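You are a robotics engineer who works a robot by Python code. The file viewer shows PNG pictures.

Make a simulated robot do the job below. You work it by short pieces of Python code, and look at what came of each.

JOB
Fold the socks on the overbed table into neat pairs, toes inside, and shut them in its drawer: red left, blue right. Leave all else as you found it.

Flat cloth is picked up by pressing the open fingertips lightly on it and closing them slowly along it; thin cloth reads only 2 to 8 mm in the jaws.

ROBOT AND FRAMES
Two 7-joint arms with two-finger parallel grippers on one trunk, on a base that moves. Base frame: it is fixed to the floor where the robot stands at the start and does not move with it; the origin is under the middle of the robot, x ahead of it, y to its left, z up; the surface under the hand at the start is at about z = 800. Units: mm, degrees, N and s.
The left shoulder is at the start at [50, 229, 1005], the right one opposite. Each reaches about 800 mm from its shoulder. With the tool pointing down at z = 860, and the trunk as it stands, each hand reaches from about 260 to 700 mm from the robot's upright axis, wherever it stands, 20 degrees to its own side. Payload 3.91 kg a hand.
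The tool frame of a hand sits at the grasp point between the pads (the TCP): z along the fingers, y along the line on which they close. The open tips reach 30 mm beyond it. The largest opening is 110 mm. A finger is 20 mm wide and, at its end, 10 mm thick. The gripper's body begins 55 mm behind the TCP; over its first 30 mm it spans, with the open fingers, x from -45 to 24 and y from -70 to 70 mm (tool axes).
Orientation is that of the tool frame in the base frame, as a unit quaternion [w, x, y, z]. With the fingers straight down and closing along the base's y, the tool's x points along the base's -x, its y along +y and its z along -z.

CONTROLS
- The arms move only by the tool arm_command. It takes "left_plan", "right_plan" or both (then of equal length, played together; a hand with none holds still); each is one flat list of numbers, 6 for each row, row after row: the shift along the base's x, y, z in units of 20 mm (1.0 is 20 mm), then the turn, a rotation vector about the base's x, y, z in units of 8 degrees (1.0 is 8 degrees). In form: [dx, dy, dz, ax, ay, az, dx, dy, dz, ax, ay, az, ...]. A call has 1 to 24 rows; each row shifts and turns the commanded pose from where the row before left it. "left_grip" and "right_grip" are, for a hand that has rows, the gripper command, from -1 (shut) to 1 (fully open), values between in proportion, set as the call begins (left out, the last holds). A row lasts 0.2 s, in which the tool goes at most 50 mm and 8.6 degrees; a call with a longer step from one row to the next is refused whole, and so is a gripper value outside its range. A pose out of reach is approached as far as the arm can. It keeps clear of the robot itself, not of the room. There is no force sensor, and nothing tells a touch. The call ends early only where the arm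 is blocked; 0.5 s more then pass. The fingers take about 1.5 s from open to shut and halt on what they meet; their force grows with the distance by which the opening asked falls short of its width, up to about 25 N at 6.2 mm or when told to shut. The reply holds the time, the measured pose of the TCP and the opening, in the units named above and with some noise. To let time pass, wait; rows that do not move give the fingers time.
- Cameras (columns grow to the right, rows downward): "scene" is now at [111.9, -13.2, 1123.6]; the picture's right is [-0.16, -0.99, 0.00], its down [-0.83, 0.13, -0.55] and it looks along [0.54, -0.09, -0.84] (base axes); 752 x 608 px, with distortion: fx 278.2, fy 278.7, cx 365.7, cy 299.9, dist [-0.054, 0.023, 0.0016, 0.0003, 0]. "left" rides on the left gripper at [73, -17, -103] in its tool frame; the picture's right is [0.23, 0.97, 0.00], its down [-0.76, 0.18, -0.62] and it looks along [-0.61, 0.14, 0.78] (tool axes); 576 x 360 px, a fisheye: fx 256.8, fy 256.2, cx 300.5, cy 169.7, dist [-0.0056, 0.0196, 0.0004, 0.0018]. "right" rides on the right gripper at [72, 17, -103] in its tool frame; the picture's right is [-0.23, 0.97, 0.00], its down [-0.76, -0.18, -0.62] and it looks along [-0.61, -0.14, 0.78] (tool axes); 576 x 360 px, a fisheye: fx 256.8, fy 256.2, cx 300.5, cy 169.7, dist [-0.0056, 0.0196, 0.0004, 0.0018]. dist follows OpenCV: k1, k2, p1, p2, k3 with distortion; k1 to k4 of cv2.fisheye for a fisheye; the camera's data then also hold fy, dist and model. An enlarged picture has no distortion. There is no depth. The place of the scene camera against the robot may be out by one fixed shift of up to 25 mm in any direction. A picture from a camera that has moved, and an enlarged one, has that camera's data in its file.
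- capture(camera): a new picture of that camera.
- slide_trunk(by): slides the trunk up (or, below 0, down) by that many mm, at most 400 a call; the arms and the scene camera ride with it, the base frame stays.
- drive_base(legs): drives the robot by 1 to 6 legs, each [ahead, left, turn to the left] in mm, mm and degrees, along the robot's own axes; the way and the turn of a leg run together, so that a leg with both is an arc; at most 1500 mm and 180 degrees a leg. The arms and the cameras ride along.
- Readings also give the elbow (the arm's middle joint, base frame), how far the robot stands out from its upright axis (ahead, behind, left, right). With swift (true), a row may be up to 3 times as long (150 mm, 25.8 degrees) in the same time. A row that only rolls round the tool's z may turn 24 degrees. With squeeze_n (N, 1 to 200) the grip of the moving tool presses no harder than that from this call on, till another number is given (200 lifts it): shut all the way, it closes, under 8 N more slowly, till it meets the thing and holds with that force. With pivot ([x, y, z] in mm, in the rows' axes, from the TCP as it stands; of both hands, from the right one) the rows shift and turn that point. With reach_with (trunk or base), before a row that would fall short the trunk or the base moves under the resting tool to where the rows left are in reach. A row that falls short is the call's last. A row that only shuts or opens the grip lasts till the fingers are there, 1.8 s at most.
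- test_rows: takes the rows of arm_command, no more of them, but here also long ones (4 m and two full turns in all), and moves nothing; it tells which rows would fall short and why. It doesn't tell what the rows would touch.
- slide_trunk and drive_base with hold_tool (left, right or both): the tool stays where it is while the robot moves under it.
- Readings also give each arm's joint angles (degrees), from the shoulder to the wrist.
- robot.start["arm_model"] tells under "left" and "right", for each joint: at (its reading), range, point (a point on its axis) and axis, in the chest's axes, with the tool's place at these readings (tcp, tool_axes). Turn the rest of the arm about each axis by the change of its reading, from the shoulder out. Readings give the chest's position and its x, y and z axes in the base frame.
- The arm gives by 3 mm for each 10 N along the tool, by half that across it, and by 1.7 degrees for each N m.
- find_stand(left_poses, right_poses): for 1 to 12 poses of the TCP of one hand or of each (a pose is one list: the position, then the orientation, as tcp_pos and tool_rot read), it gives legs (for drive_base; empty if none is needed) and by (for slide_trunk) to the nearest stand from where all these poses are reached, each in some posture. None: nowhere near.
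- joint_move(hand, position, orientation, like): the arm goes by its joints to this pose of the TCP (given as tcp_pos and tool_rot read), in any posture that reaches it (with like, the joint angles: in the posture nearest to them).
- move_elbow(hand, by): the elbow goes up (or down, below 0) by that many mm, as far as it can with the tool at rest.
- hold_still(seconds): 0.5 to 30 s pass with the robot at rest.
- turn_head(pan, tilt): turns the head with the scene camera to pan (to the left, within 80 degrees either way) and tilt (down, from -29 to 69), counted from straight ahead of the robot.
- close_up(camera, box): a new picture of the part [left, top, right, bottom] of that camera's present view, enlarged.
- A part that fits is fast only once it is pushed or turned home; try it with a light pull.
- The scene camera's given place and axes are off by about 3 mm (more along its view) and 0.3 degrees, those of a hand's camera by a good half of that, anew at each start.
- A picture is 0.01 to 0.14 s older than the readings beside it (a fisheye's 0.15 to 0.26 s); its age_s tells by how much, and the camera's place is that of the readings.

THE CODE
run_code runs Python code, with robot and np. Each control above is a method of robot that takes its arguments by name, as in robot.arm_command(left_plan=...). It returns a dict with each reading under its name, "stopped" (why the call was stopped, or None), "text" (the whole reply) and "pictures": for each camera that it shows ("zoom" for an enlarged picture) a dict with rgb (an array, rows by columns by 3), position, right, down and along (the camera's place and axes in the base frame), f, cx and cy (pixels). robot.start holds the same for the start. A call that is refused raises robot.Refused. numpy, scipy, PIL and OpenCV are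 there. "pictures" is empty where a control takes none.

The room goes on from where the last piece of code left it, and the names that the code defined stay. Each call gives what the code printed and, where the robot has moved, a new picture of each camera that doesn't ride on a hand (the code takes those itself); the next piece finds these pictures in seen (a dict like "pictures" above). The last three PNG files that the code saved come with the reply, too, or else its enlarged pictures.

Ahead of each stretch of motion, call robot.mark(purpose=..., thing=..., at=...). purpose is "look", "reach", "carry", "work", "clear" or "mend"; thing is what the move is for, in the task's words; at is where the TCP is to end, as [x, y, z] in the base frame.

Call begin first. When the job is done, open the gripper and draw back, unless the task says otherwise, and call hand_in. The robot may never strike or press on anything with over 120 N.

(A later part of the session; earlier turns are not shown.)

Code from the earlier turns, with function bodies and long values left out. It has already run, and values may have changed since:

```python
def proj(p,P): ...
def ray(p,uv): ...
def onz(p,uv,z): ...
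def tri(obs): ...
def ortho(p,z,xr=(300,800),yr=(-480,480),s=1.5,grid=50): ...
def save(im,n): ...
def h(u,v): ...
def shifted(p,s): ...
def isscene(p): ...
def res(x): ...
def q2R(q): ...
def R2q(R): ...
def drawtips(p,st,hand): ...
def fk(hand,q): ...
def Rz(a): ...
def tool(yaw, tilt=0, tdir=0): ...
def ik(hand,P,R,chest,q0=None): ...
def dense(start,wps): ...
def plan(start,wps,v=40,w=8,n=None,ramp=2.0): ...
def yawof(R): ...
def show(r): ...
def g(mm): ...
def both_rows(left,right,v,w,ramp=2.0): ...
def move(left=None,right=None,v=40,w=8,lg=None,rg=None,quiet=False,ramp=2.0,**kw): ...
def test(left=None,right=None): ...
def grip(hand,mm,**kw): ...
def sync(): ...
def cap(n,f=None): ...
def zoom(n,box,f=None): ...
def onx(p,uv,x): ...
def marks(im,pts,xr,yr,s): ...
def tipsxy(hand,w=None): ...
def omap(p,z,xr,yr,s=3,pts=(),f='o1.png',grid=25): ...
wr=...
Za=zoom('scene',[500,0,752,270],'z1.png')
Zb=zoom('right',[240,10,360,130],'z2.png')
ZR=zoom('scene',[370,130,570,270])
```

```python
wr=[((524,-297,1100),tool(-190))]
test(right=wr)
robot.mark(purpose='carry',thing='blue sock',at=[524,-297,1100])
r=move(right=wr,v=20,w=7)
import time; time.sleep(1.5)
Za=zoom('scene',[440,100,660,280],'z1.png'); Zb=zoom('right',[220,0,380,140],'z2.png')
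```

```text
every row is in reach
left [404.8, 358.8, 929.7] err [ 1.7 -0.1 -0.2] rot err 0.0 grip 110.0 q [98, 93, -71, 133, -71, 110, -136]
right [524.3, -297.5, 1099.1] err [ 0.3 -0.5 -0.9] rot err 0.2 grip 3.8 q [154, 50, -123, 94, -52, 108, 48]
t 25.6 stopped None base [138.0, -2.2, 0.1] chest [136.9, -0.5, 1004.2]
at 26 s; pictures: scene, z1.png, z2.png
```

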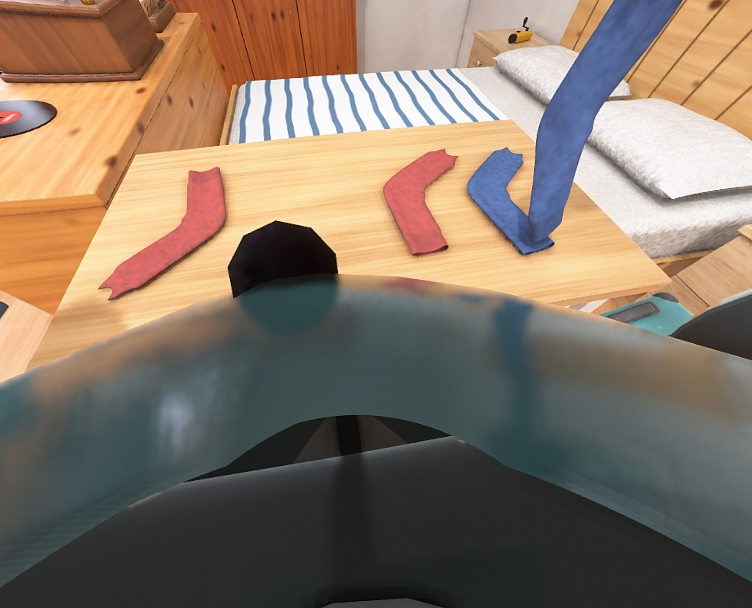

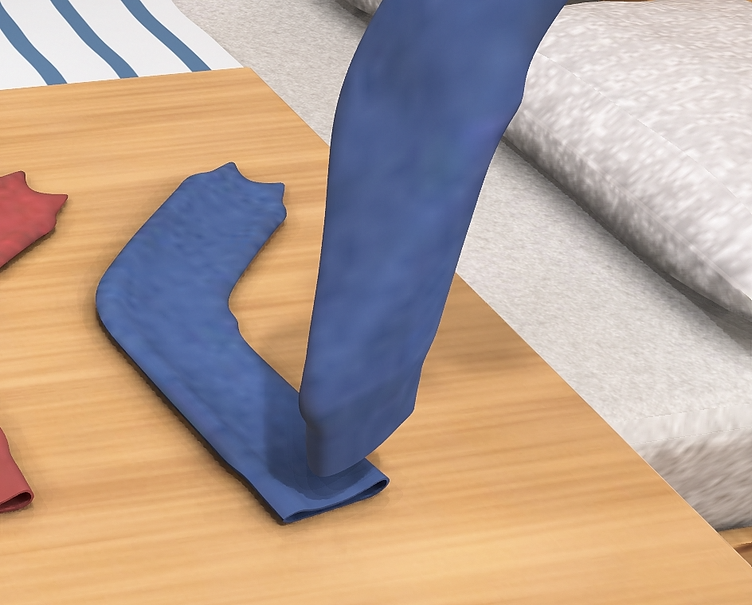

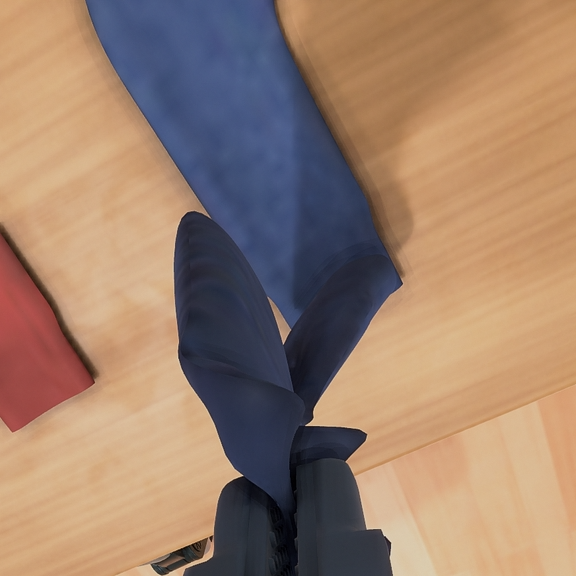

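```python
print('inner',tri([(Za,(414,410)),(Zb,(388,264))]))
print('heel',tri([(Za,(338,100)),(Zb,(192,212))]))
for z in(810,820,830,840,850): 
    P=onz(Za,(318,474),z); print(z,P.round(),proj(Zb,P).round(), onz(Za,(414,410),z).round(),proj(Zb,onz(Za,(414,410),z)).round())
print('mate',onz(Za,(283,520),806),onz(Za,(388,480),808),onz(Zb,(402,287),808))
Za2=zoom('scene',[505,200,585,265],'z1.png'); Zb2=zoom('right',[280,50,340,110],'z2.png')
```

```text
inner (array([ 499.91818386, -338.83456373,  836.96313248]), [np.float64(3.2), np.float64(3.2)])
heel (array([ 565.16669346, -283.07484865,  939.20636966]), [np.float64(0.2), np.float64(0.2)])
810 [ 491. -307.  810.] [333. 299.] [ 525. -375.  810.] [449. 162.]
820 [ 483. -297.  820.] [321. 330.] [ 515. -363.  820.] [431. 201.]
830 [ 474. -287.  830.] [309. 362.] [ 505. -350.  830.] [414. 241.]
840 [ 465. -277.  840.] [297. 393.] [ 495. -338.  840.] [397. 280.]
850 [ 457. -267.  850.] [285. 425.] [ 486. -326.  850.] [380. 319.]
mate [ 470.15421489 -281.6325441   806.        ] [ 484.28425755 -339.51065813  808.        ] [ 482.70085339 -340.28453907  808.        ]
at 26 s; pictures: z1.png, z2.png
```

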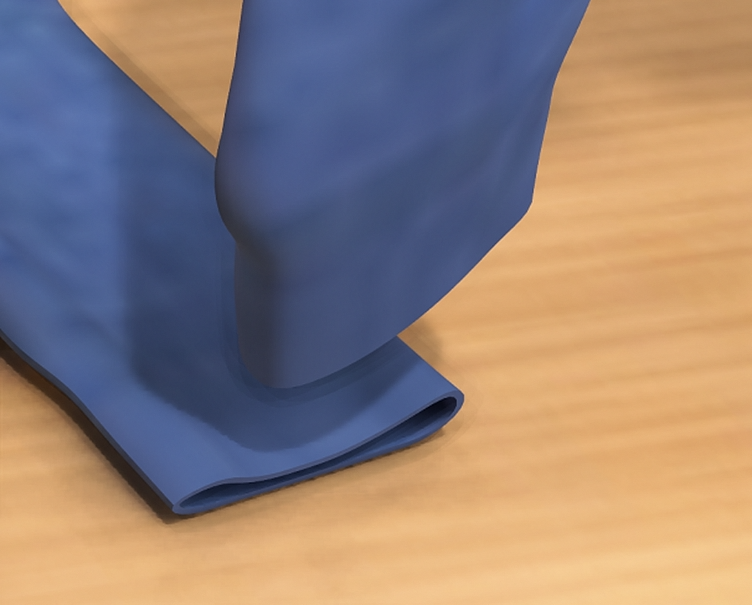

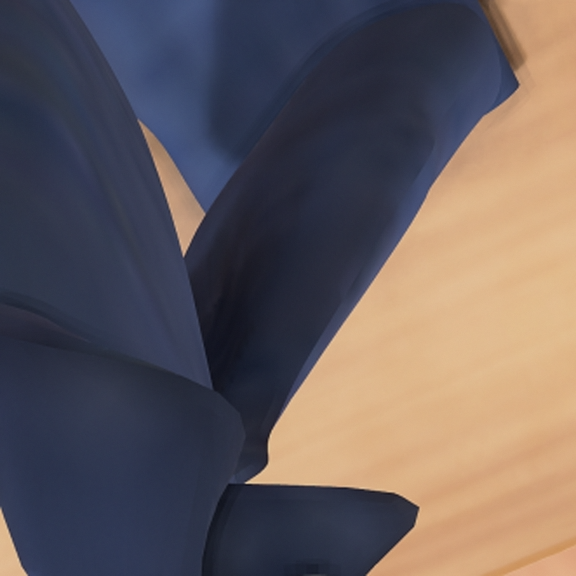

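```python
wr=[((512,-287,1090),tool(-190)),((520,-285,1074),tool(-190)),((545,-283,1050),tool(-187)),((575,-283,1022),tool(-180))]
robot.mark(purpose='carry',thing='blue sock',at=[575,-283,1022])
r=move(right=wr,v=12,w=4)
time.sleep(0.5)
Za=zoom('scene',[440,100,660,280],'z1.png'); R5=cap('right','r.png')
```

```text
left [404.6, 358.7, 929.7] err [ 1.5 -0.2 -0.2] rot err 0.0 grip 110.0 q [98, 93, -71, 133, -71, 110, -136]
right [573.8, -284.3, 1021.7] err [-1.2 -1.3 -0.3] rot err 0.3 grip 3.8 q [142, 49, -124, 95, -58, 96, 37]
t 28.5 stopped None base [138.0, -2.2, 0.1] chest [136.8, -0.5, 1004.7]
at 29 s; pictures: scene, z1.png, r.png
```

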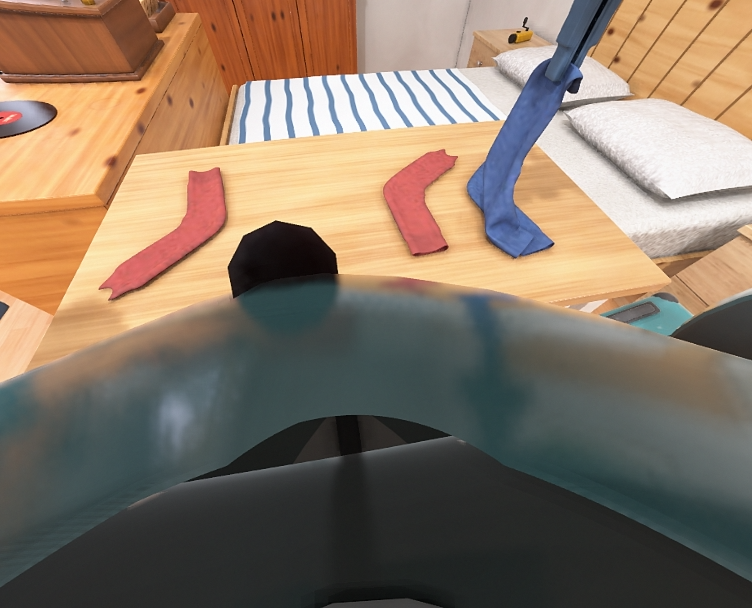

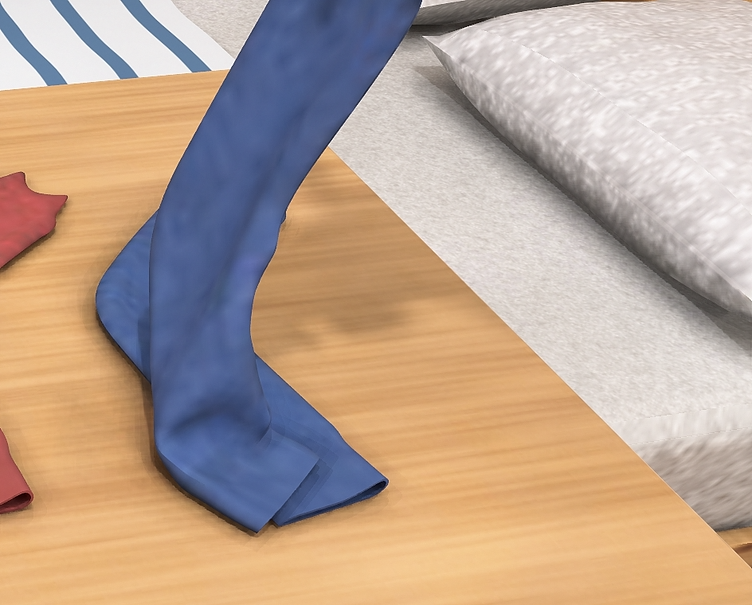

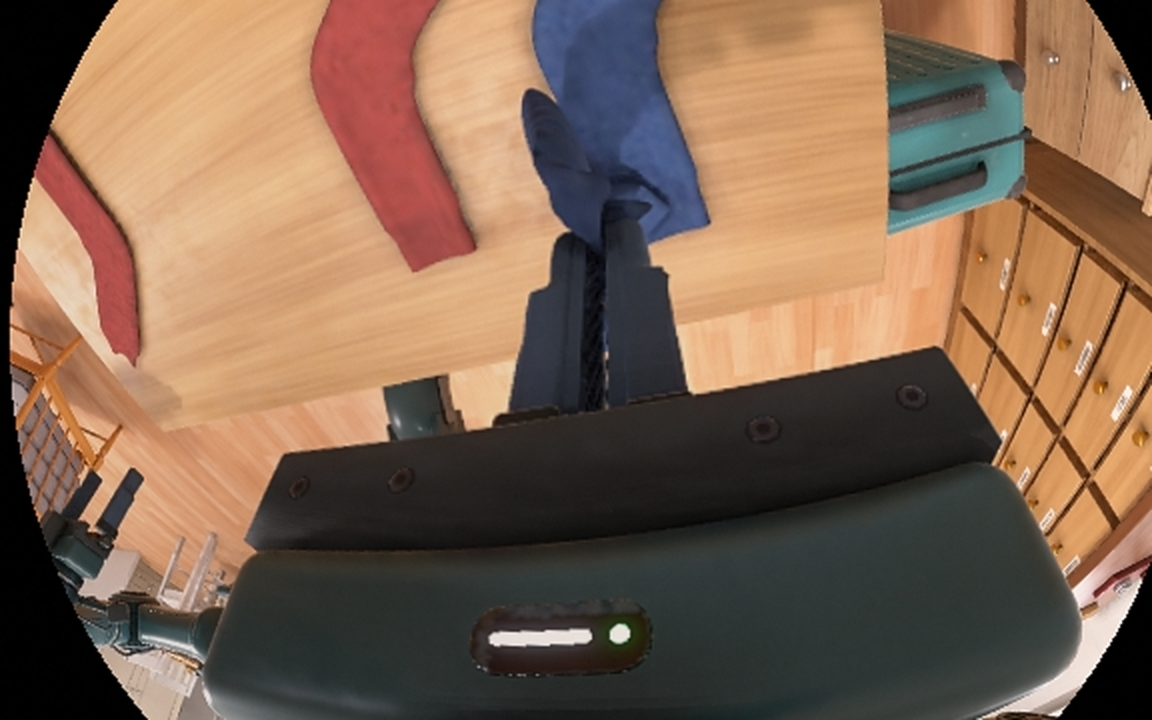

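```python
omap(Za,811,(430,800),(-450,-180),2.5);
omap(R5,811,(430,800),(-450,-180),2.5,f='o2.png');
```

```text
at 29 s; pictures: o1.png, o2.png
```

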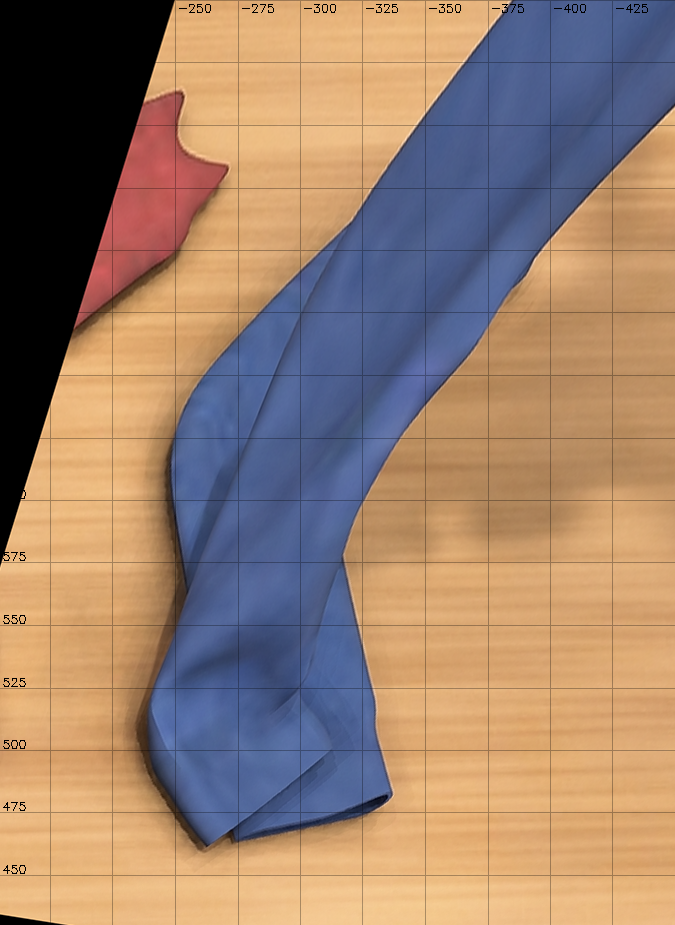

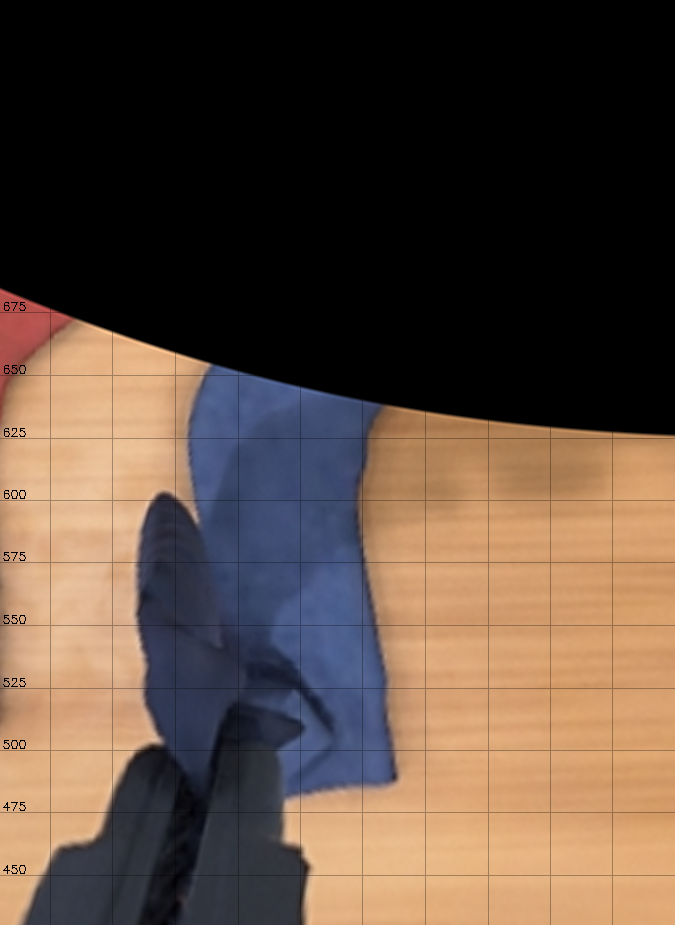

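```python
wr=[((556,-305,1050),tool(-175)),((545,-338,1060),tool(-168))]
robot.mark(purpose='mend',thing='blue sock',at=[545,-338,1060])
r=move(right=wr,v=12,w=4)
time.sleep(0.5)
Za=zoom('scene',[440,100,660,280],'z1.png'); R5=cap('right','r.png')
omap(Za,811,(430,800),(-450,-180),2.5);
```

```text
left [404.7, 358.7, 929.7] err [ 1.6 -0.2 -0.2] rot err 0.0 grip 110.0 q [98, 93, -71, 133, -71, 110, -136]
right [546.4, -338.7, 1060.0] err [ 1.4 -0.7  0. ] rot err 0.2 grip 3.8 q [147, 57, -121, 93, -60, 107, 21]
t 31.0 stopped None base [138.0, -2.2, 0.1] chest [136.8, -0.5, 1004.7]
at 32 s; pictures: scene, z1.png, r.png, o1.png
```

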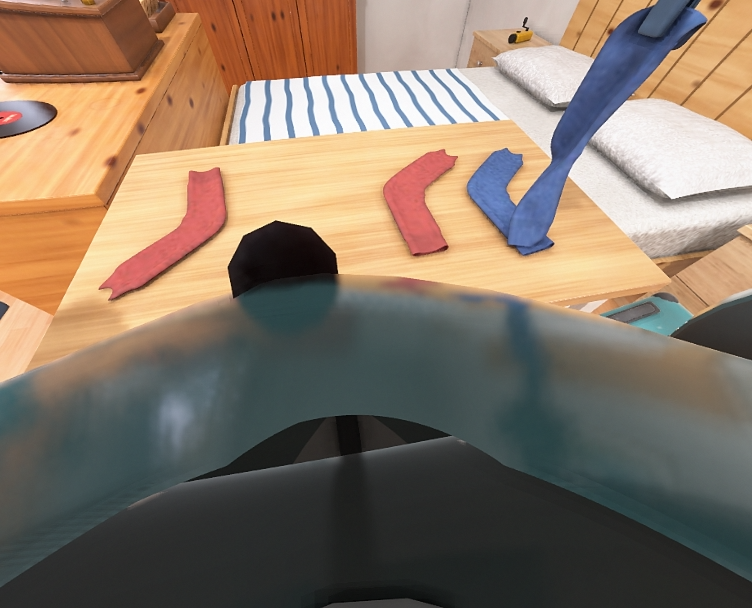

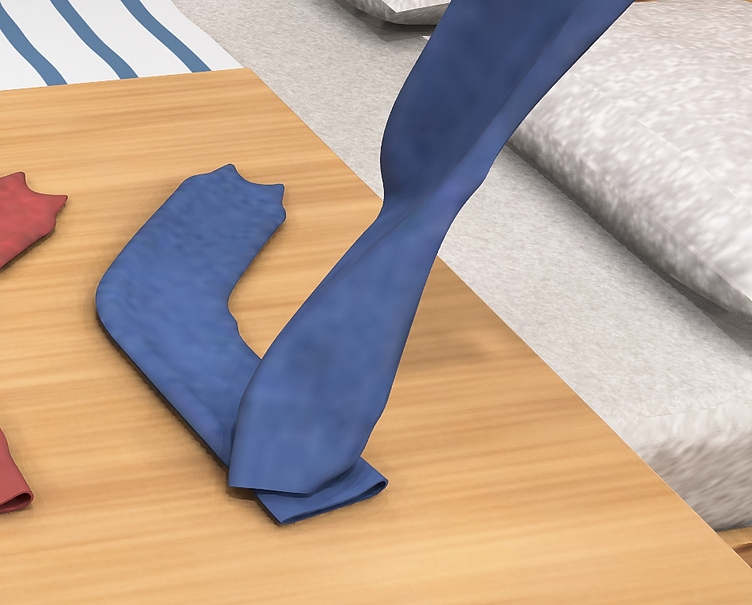

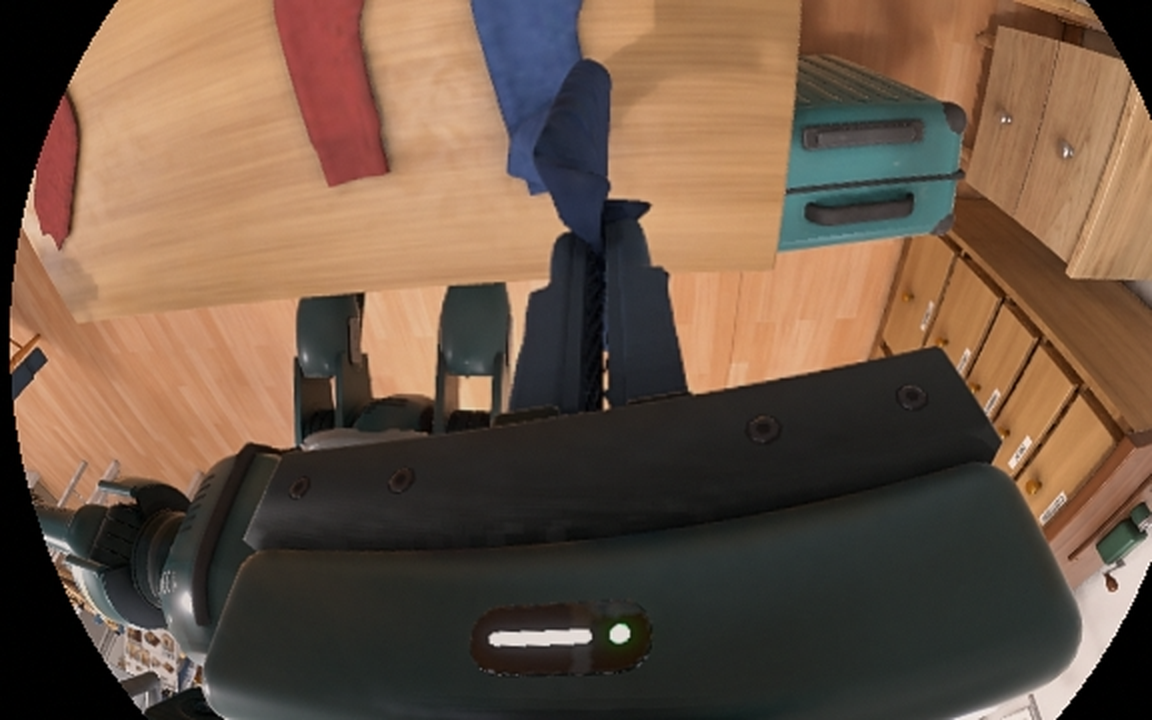

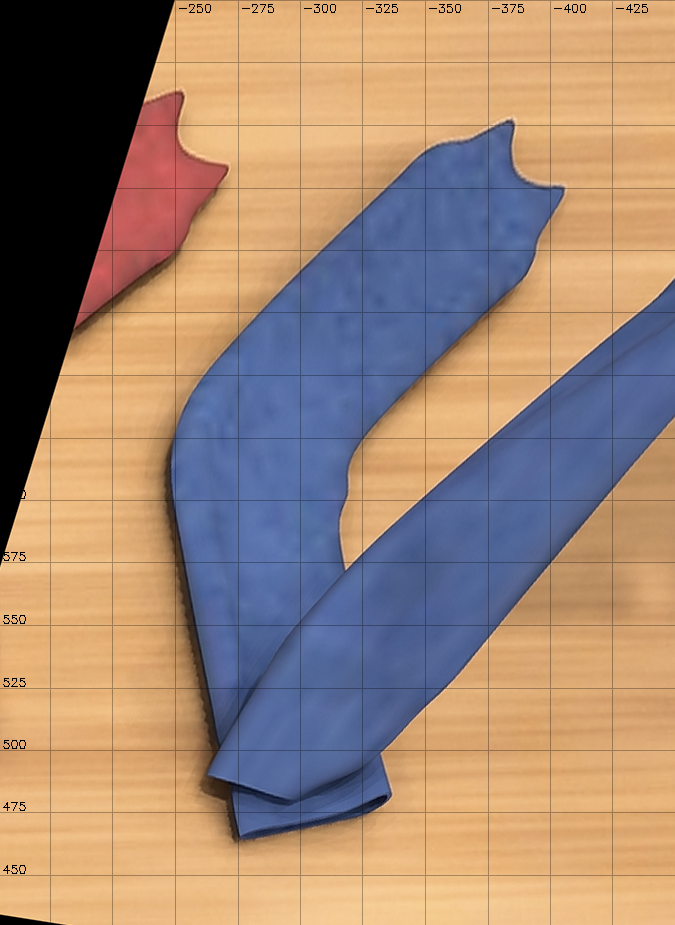

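```python
wr=[((548,-332,1035),tool(-160)),((580,-326,998),tool(-148))]
robot.mark(purpose='carry',thing='blue sock',at=[580,-326,998])
r=move(right=wr,v=12,w=4)
time.sleep(0.3)
Za=zoom('scene',[440,100,660,280],'z1.png'); R5=cap('right','r.png')
omap(Za,811,(430,800),(-450,-180),2.5);
```

```text
left [404.6, 358.7, 929.7] err [ 1.5 -0.2 -0.2] rot err 0.0 grip 110.0 q [98, 93, -71, 133, -71, 110, -136]
right [579.6, -328.1, 998.7] err [-0.4 -2.1  0.7] rot err 0.3 grip 3.8 q [138, 55, -122, 94, -64, 98, 1]
t 34.1 stopped None base [138.0, -2.2, 0.1] chest [136.8, -0.5, 1004.2]
at 34 s; pictures: scene, z1.png, r.png, o1.png
```

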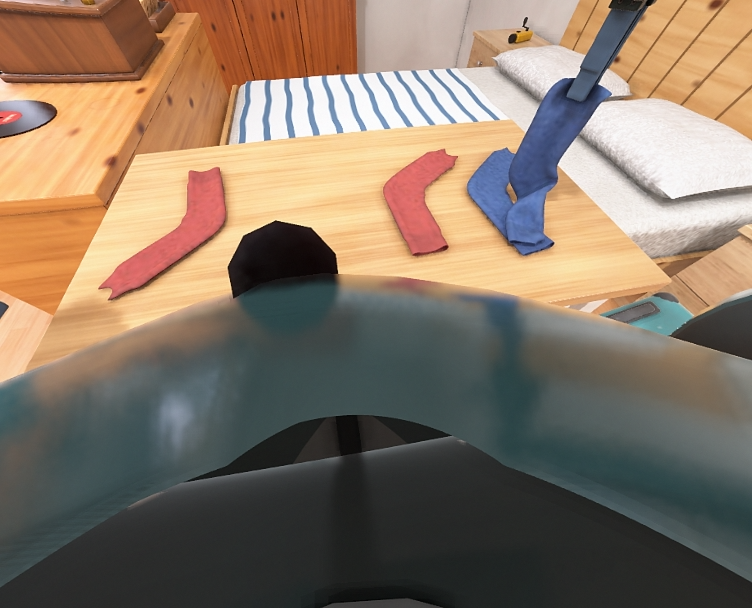

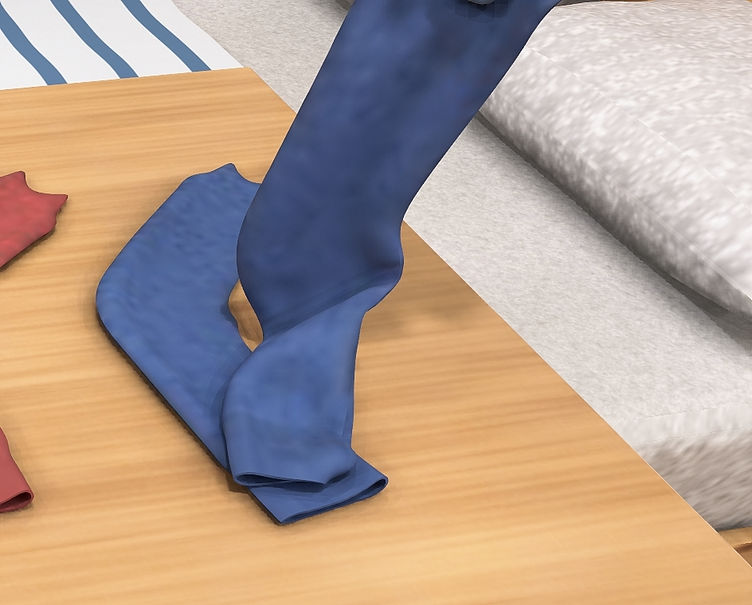

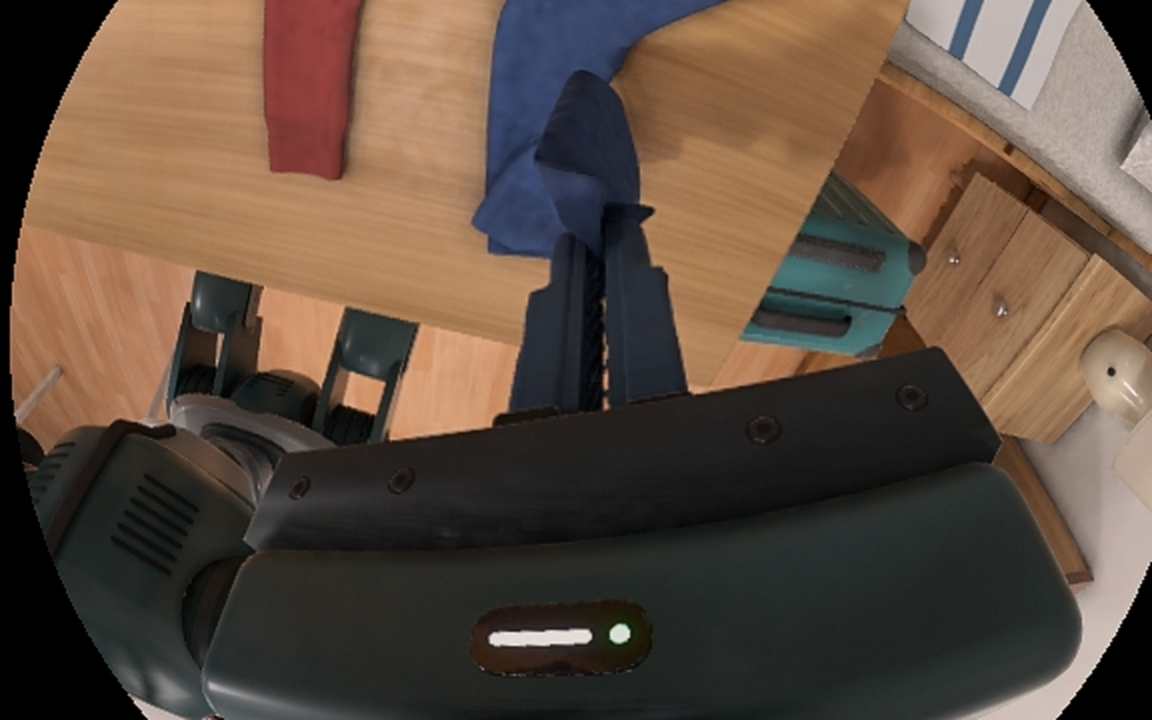

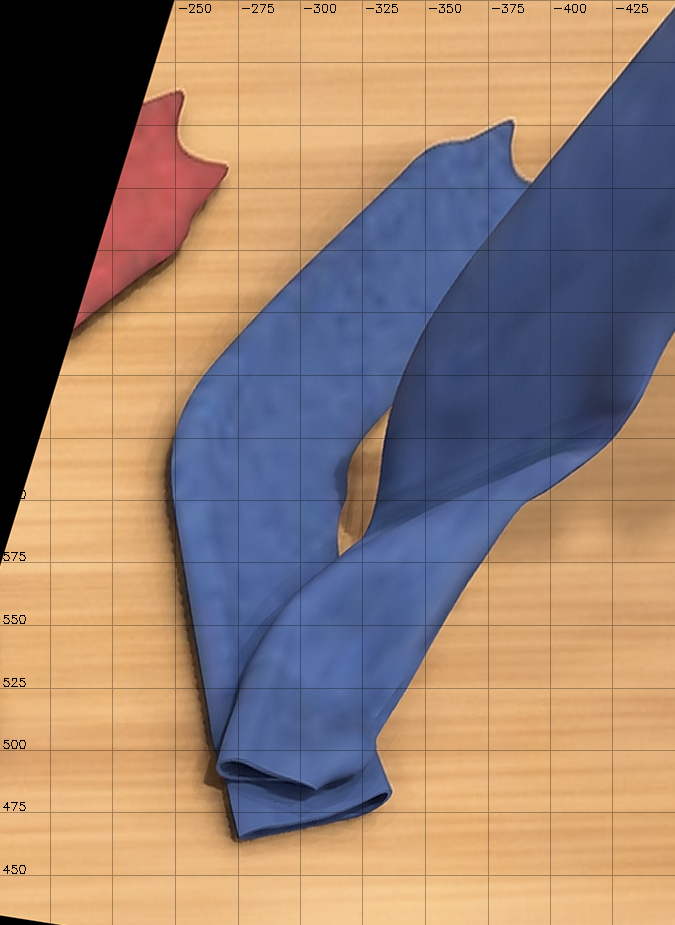

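```python
wr=[((600,-300,978),tool(-146)),((626,-296,945),tool(-140))]
robot.mark(purpose='carry',thing='blue sock',at=[626,-296,945])
r=move(right=wr,v=12,w=4)
time.sleep(0.3)
Za=zoom('scene',[440,100,660,280],'z1.png'); R5=cap('right','r.png')
omap(Za,811,(430,800),(-450,-180),2.5);
```

```text
left [404.7, 358.8, 929.7] err [ 1.6 -0.1 -0.2] rot err 0.0 grip 110.0 q [98, 93, -71, 133, -71, 110, -136]
right [627.0, -299.2, 945.8] err [ 1.  -3.2  0.8] rot err 0.2 grip 3.8 q [129, 48, -122, 89, -65, 89, -7]
t 36.4 stopped None base [138.0, -2.2, 0.1] chest [137.4, -1.2, 1004.7]
at 36 s; pictures: scene, z1.png, r.png, o1.png
```

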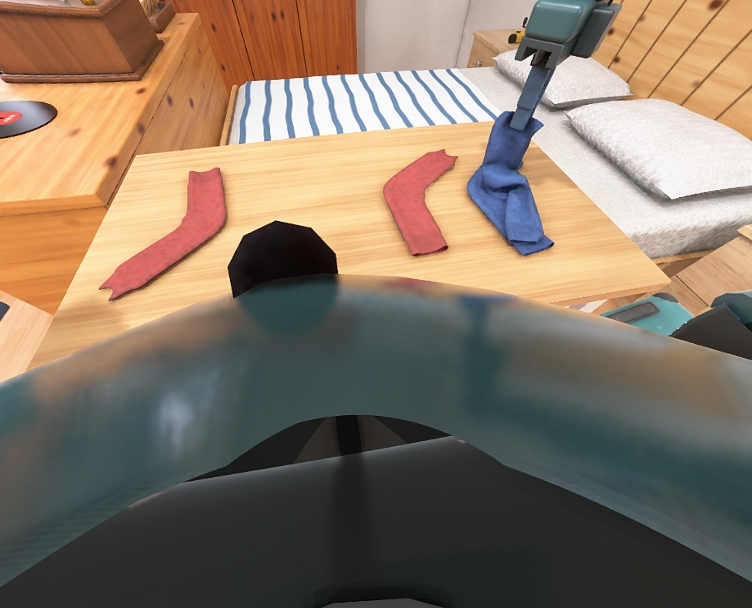

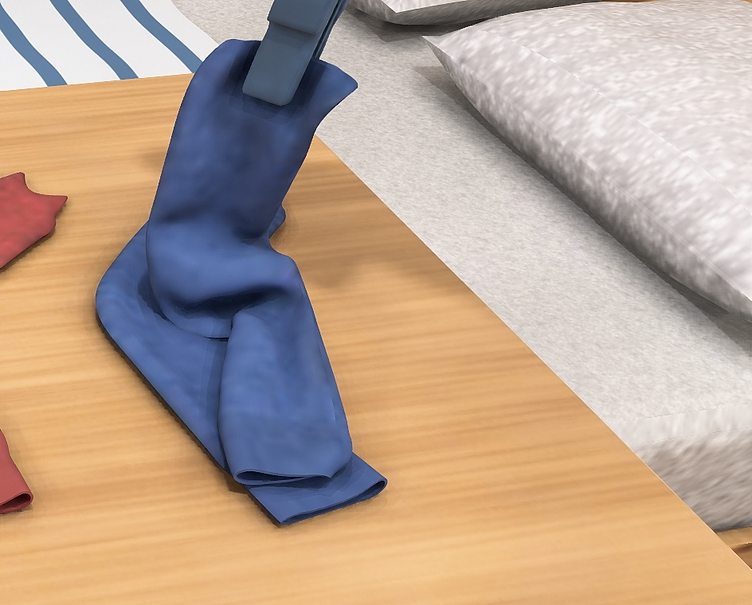

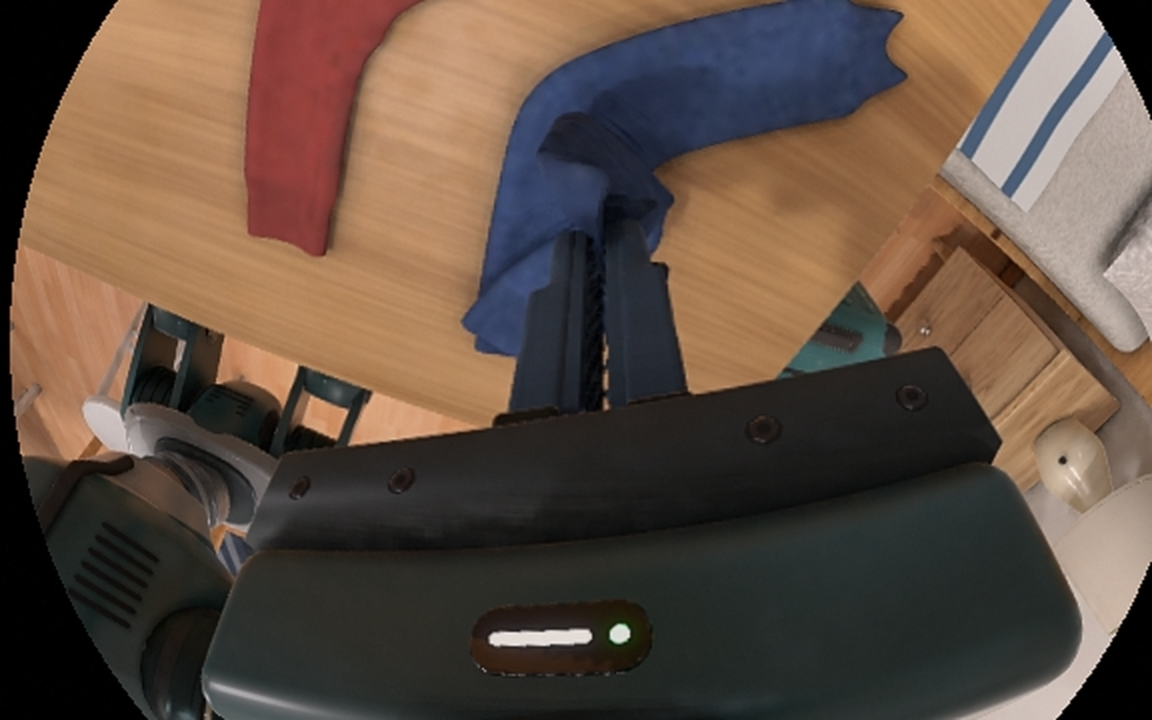

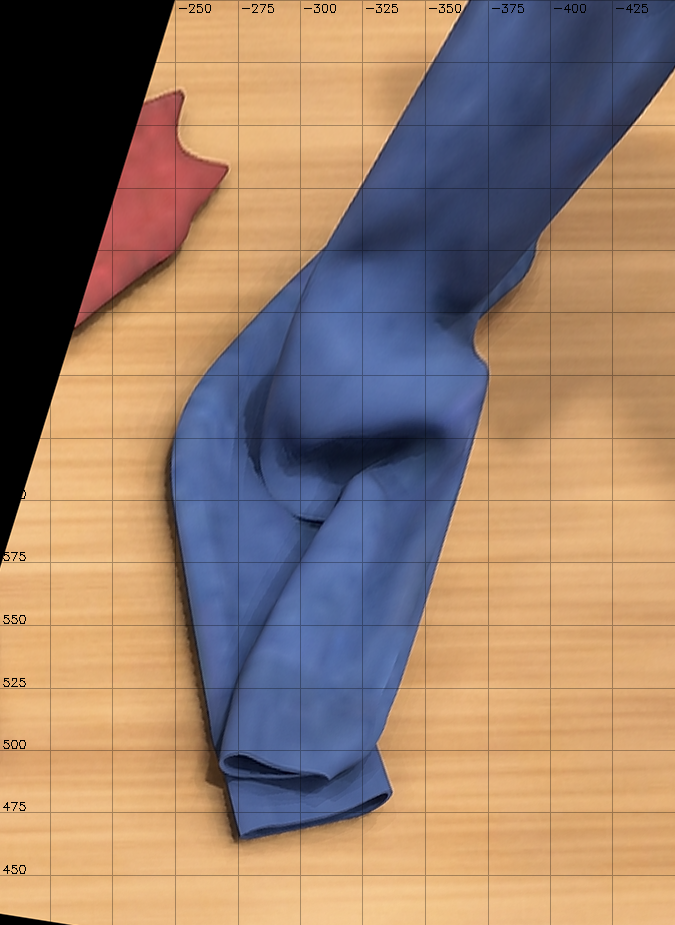

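```python
robot.mark(purpose='mend',thing='blue sock',at=[505,-303,1096])
r=move(right=[((570,-303,1025),tool(-158)),((520,-303,1088),tool(-182)),((505,-303,1096),tool(-188))],v=22,w=6)
time.sleep(0.8)
Za=zoom('scene',[440,100,660,280],'z1.png'); Zb=zoom('right',[220,0,380,140],'z2.png')
omap(Za,811,(430,800),(-450,-180),2.5);
```

```text
left [404.7, 358.7, 929.7] err [ 1.6 -0.2 -0.2] rot err 0.0 grip 110.0 q [98, 93, -71, 133, -71, 110, -136]
right [505.0, -305.3, 1096.0] err [ 0.  -2.3  0. ] rot err 0.1 grip 3.8 q [155, 54, -122, 98, -52, 109, 48]
t 39.1 stopped None base [138.0, -2.2, 0.1] chest [135.2, -0.2, 1003.7]
at 41 s; pictures: scene, z1.png, z2.png, o1.png
```

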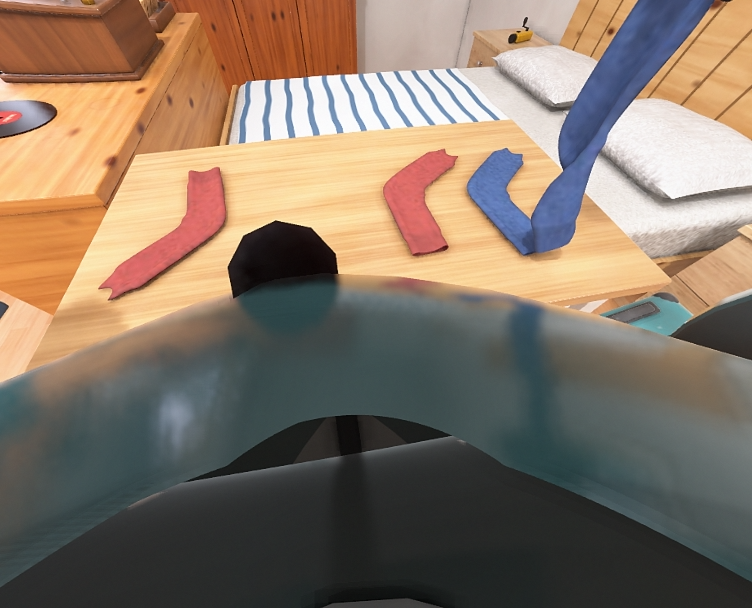

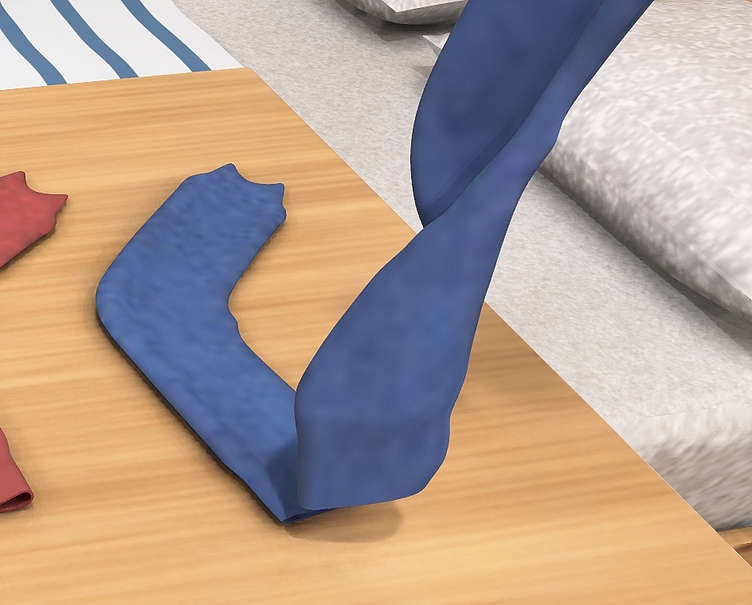

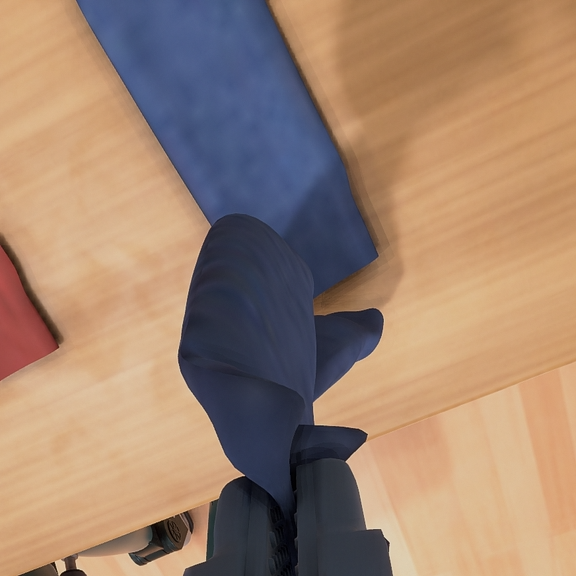

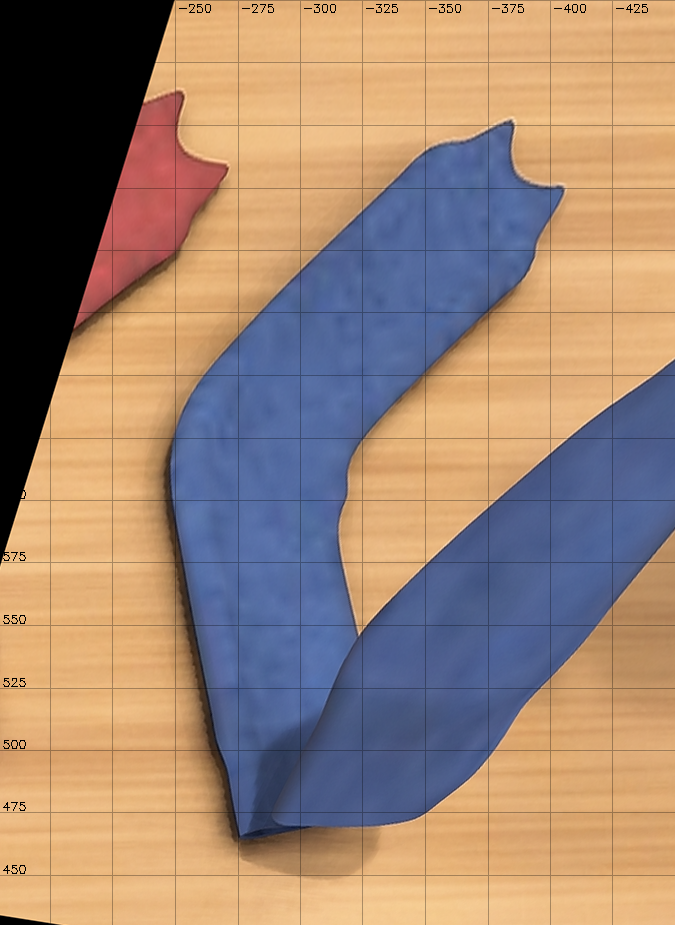

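```python
print('inner',tri([(Za,(434,476)),(Zb,(382,322))]))
print('heel',tri([(Za,(412,150)),(Zb,(235,214))]))
for z in(810,815,820,825,830,835,840): 
    P=onz(Za,(300,508),z); print(z,P.round(),proj(Zb,P).round(), onz(Za,(434,476),z).round(),proj(Zb,onz(Za,(434,476),z)).round())
Za2=zoom('scene',[505,200,595,270],'z1.png'); Zb2=zoom('right',[290,70,340,120],'z2.png')
```

```text
inner (array([ 463.4242061 , -334.4431672 ,  831.77430106]), [np.float64(0.3), np.float64(0.3)])
heel (array([ 540.01175737, -301.58162084,  932.30183452]), [np.float64(1.6), np.float64(1.6)])
810 [ 473. -289.  810.] [284. 325.] [ 482. -360.  810.] [418. 249.]
815 [ 469. -284.  815.] [278. 339.] [ 478. -354.  815.] [409. 266.]
820 [ 465. -280.  820.] [272. 354.] [ 473. -348.  820.] [401. 282.]
825 [ 461. -275.  825.] [266. 368.] [ 469. -342.  825.] [392. 299.]
830 [ 457. -270.  830.] [259. 383.] [ 465. -336.  830.] [384. 316.]
835 [ 453. -265.  835.] [253. 398.] [ 461. -330.  835.] [375. 332.]
840 [ 449. -261.  840.] [247. 412.] [ 457. -324.  840.] [367. 349.]
at 42 s; pictures: z1.png, z2.png
```

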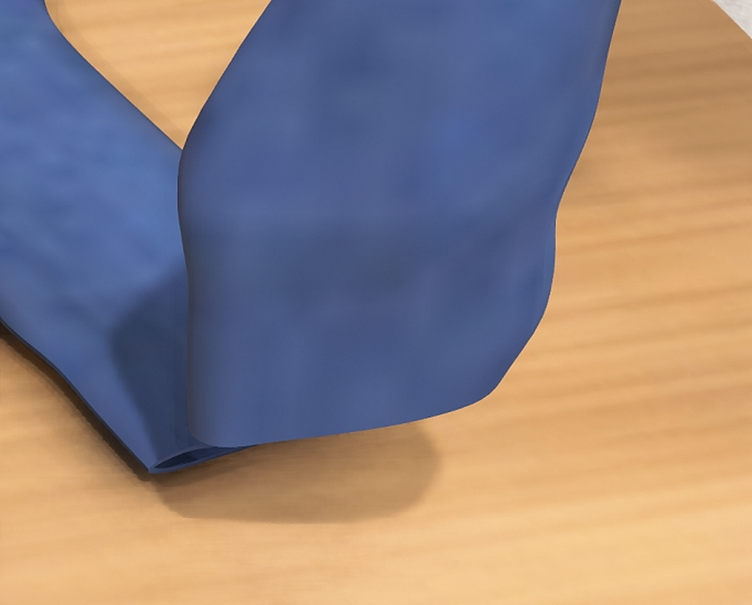

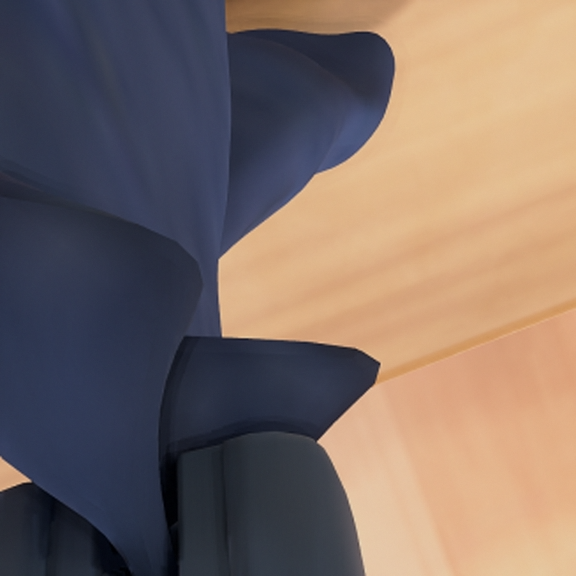

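```python
robot.mark(purpose='carry',thing='blue sock',at=[548,-304,1048])
r=move(right=[((514,-295,1090),tool(-170)),((521,-298,1074),tool(-169)),((548,-304,1048),tool(-163))],v=10,w=4)
time.sleep(0.3)
Za=zoom('scene',[440,100,660,280],'z1.png'); R5=cap('right','r.png')
omap(Za,811,(430,800),(-450,-180),2.5);
```

```text
left [404.8, 358.7, 929.7] err [ 1.7 -0.2 -0.2] rot err 0.0 grip 110.0 q [98, 93, -71, 133, -71, 110, -136]
right [546.7, -305.3, 1047.3] err [-1.3 -1.3 -0.7] rot err 0.1 grip 3.8 q [145, 54, -120, 97, -58, 103, 21]
t 44.6 stopped None base [138.0, -2.2, 0.1] chest [136.4, 0.2, 1005.5]
at 45 s; pictures: scene, z1.png, r.png, o1.png
```

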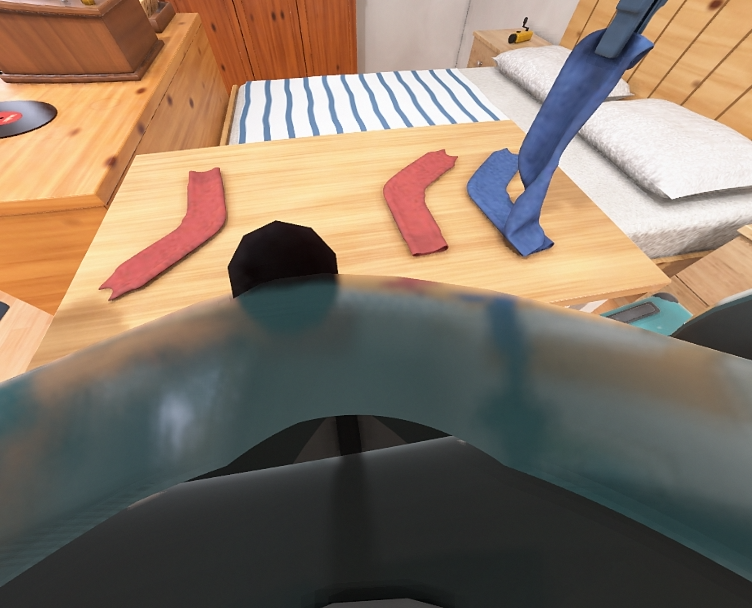

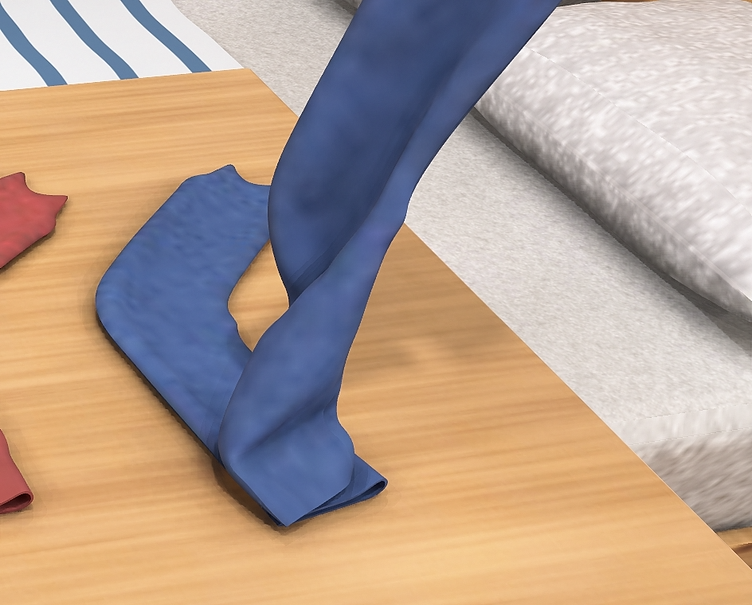

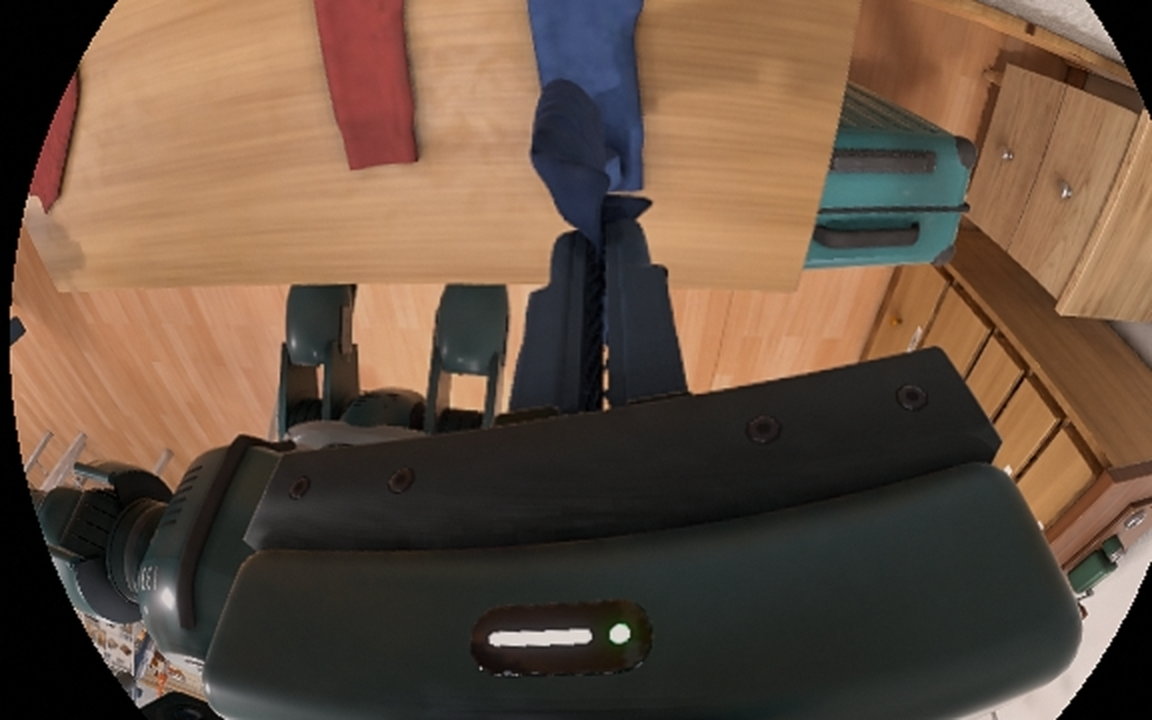

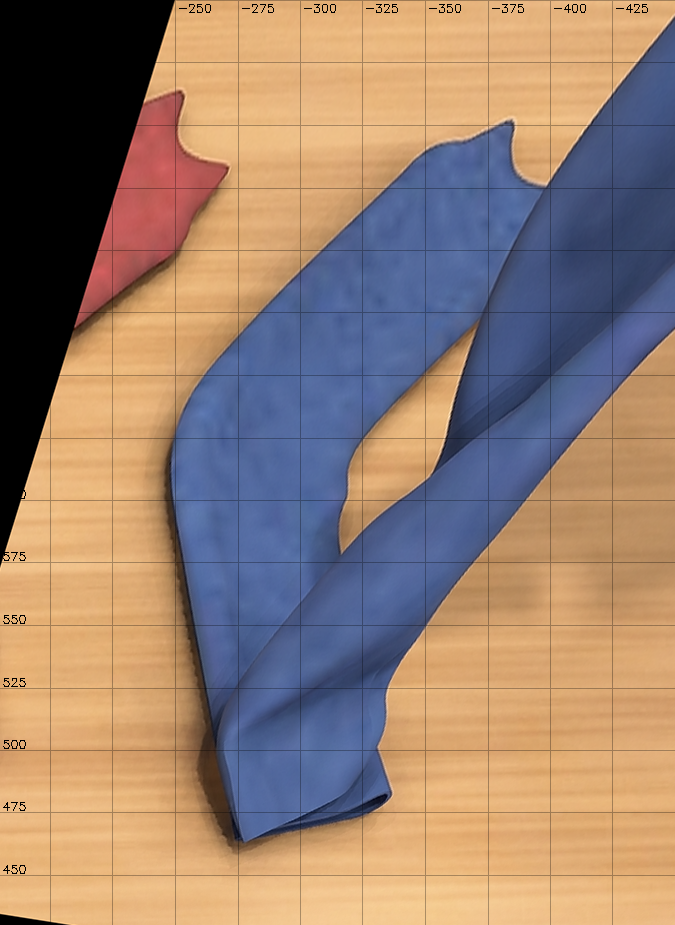

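```python
robot.mark(purpose='carry',thing='blue sock',at=[636,-292,962])
r=move(right=[((592,-295,1010),tool(-150)),((636,-292,962),tool(-135))],v=12,w=4)
time.sleep(0.3)
Za=zoom('scene',[440,100,660,280],'z1.png'); R5=cap('right','r.png')
omap(Za,811,(430,800),(-450,-180),2.5);
```

```text
left [404.7, 358.8, 929.7] err [ 1.6 -0.1 -0.2] rot err 0.0 grip 110.0 q [98, 93, -71, 133, -71, 110, -136]
right [635.7, -291.9, 963.0] err [-0.3  0.1  1. ] rot err 0.3 grip 3.8 q [128, 46, -120, 85, -65, 92, -12]
t 47.4 stopped None base [138.0, -2.2, 0.1] chest [136.3, 0.3, 1006.0]
at 48 s; pictures: scene, z1.png, r.png, o1.png
```

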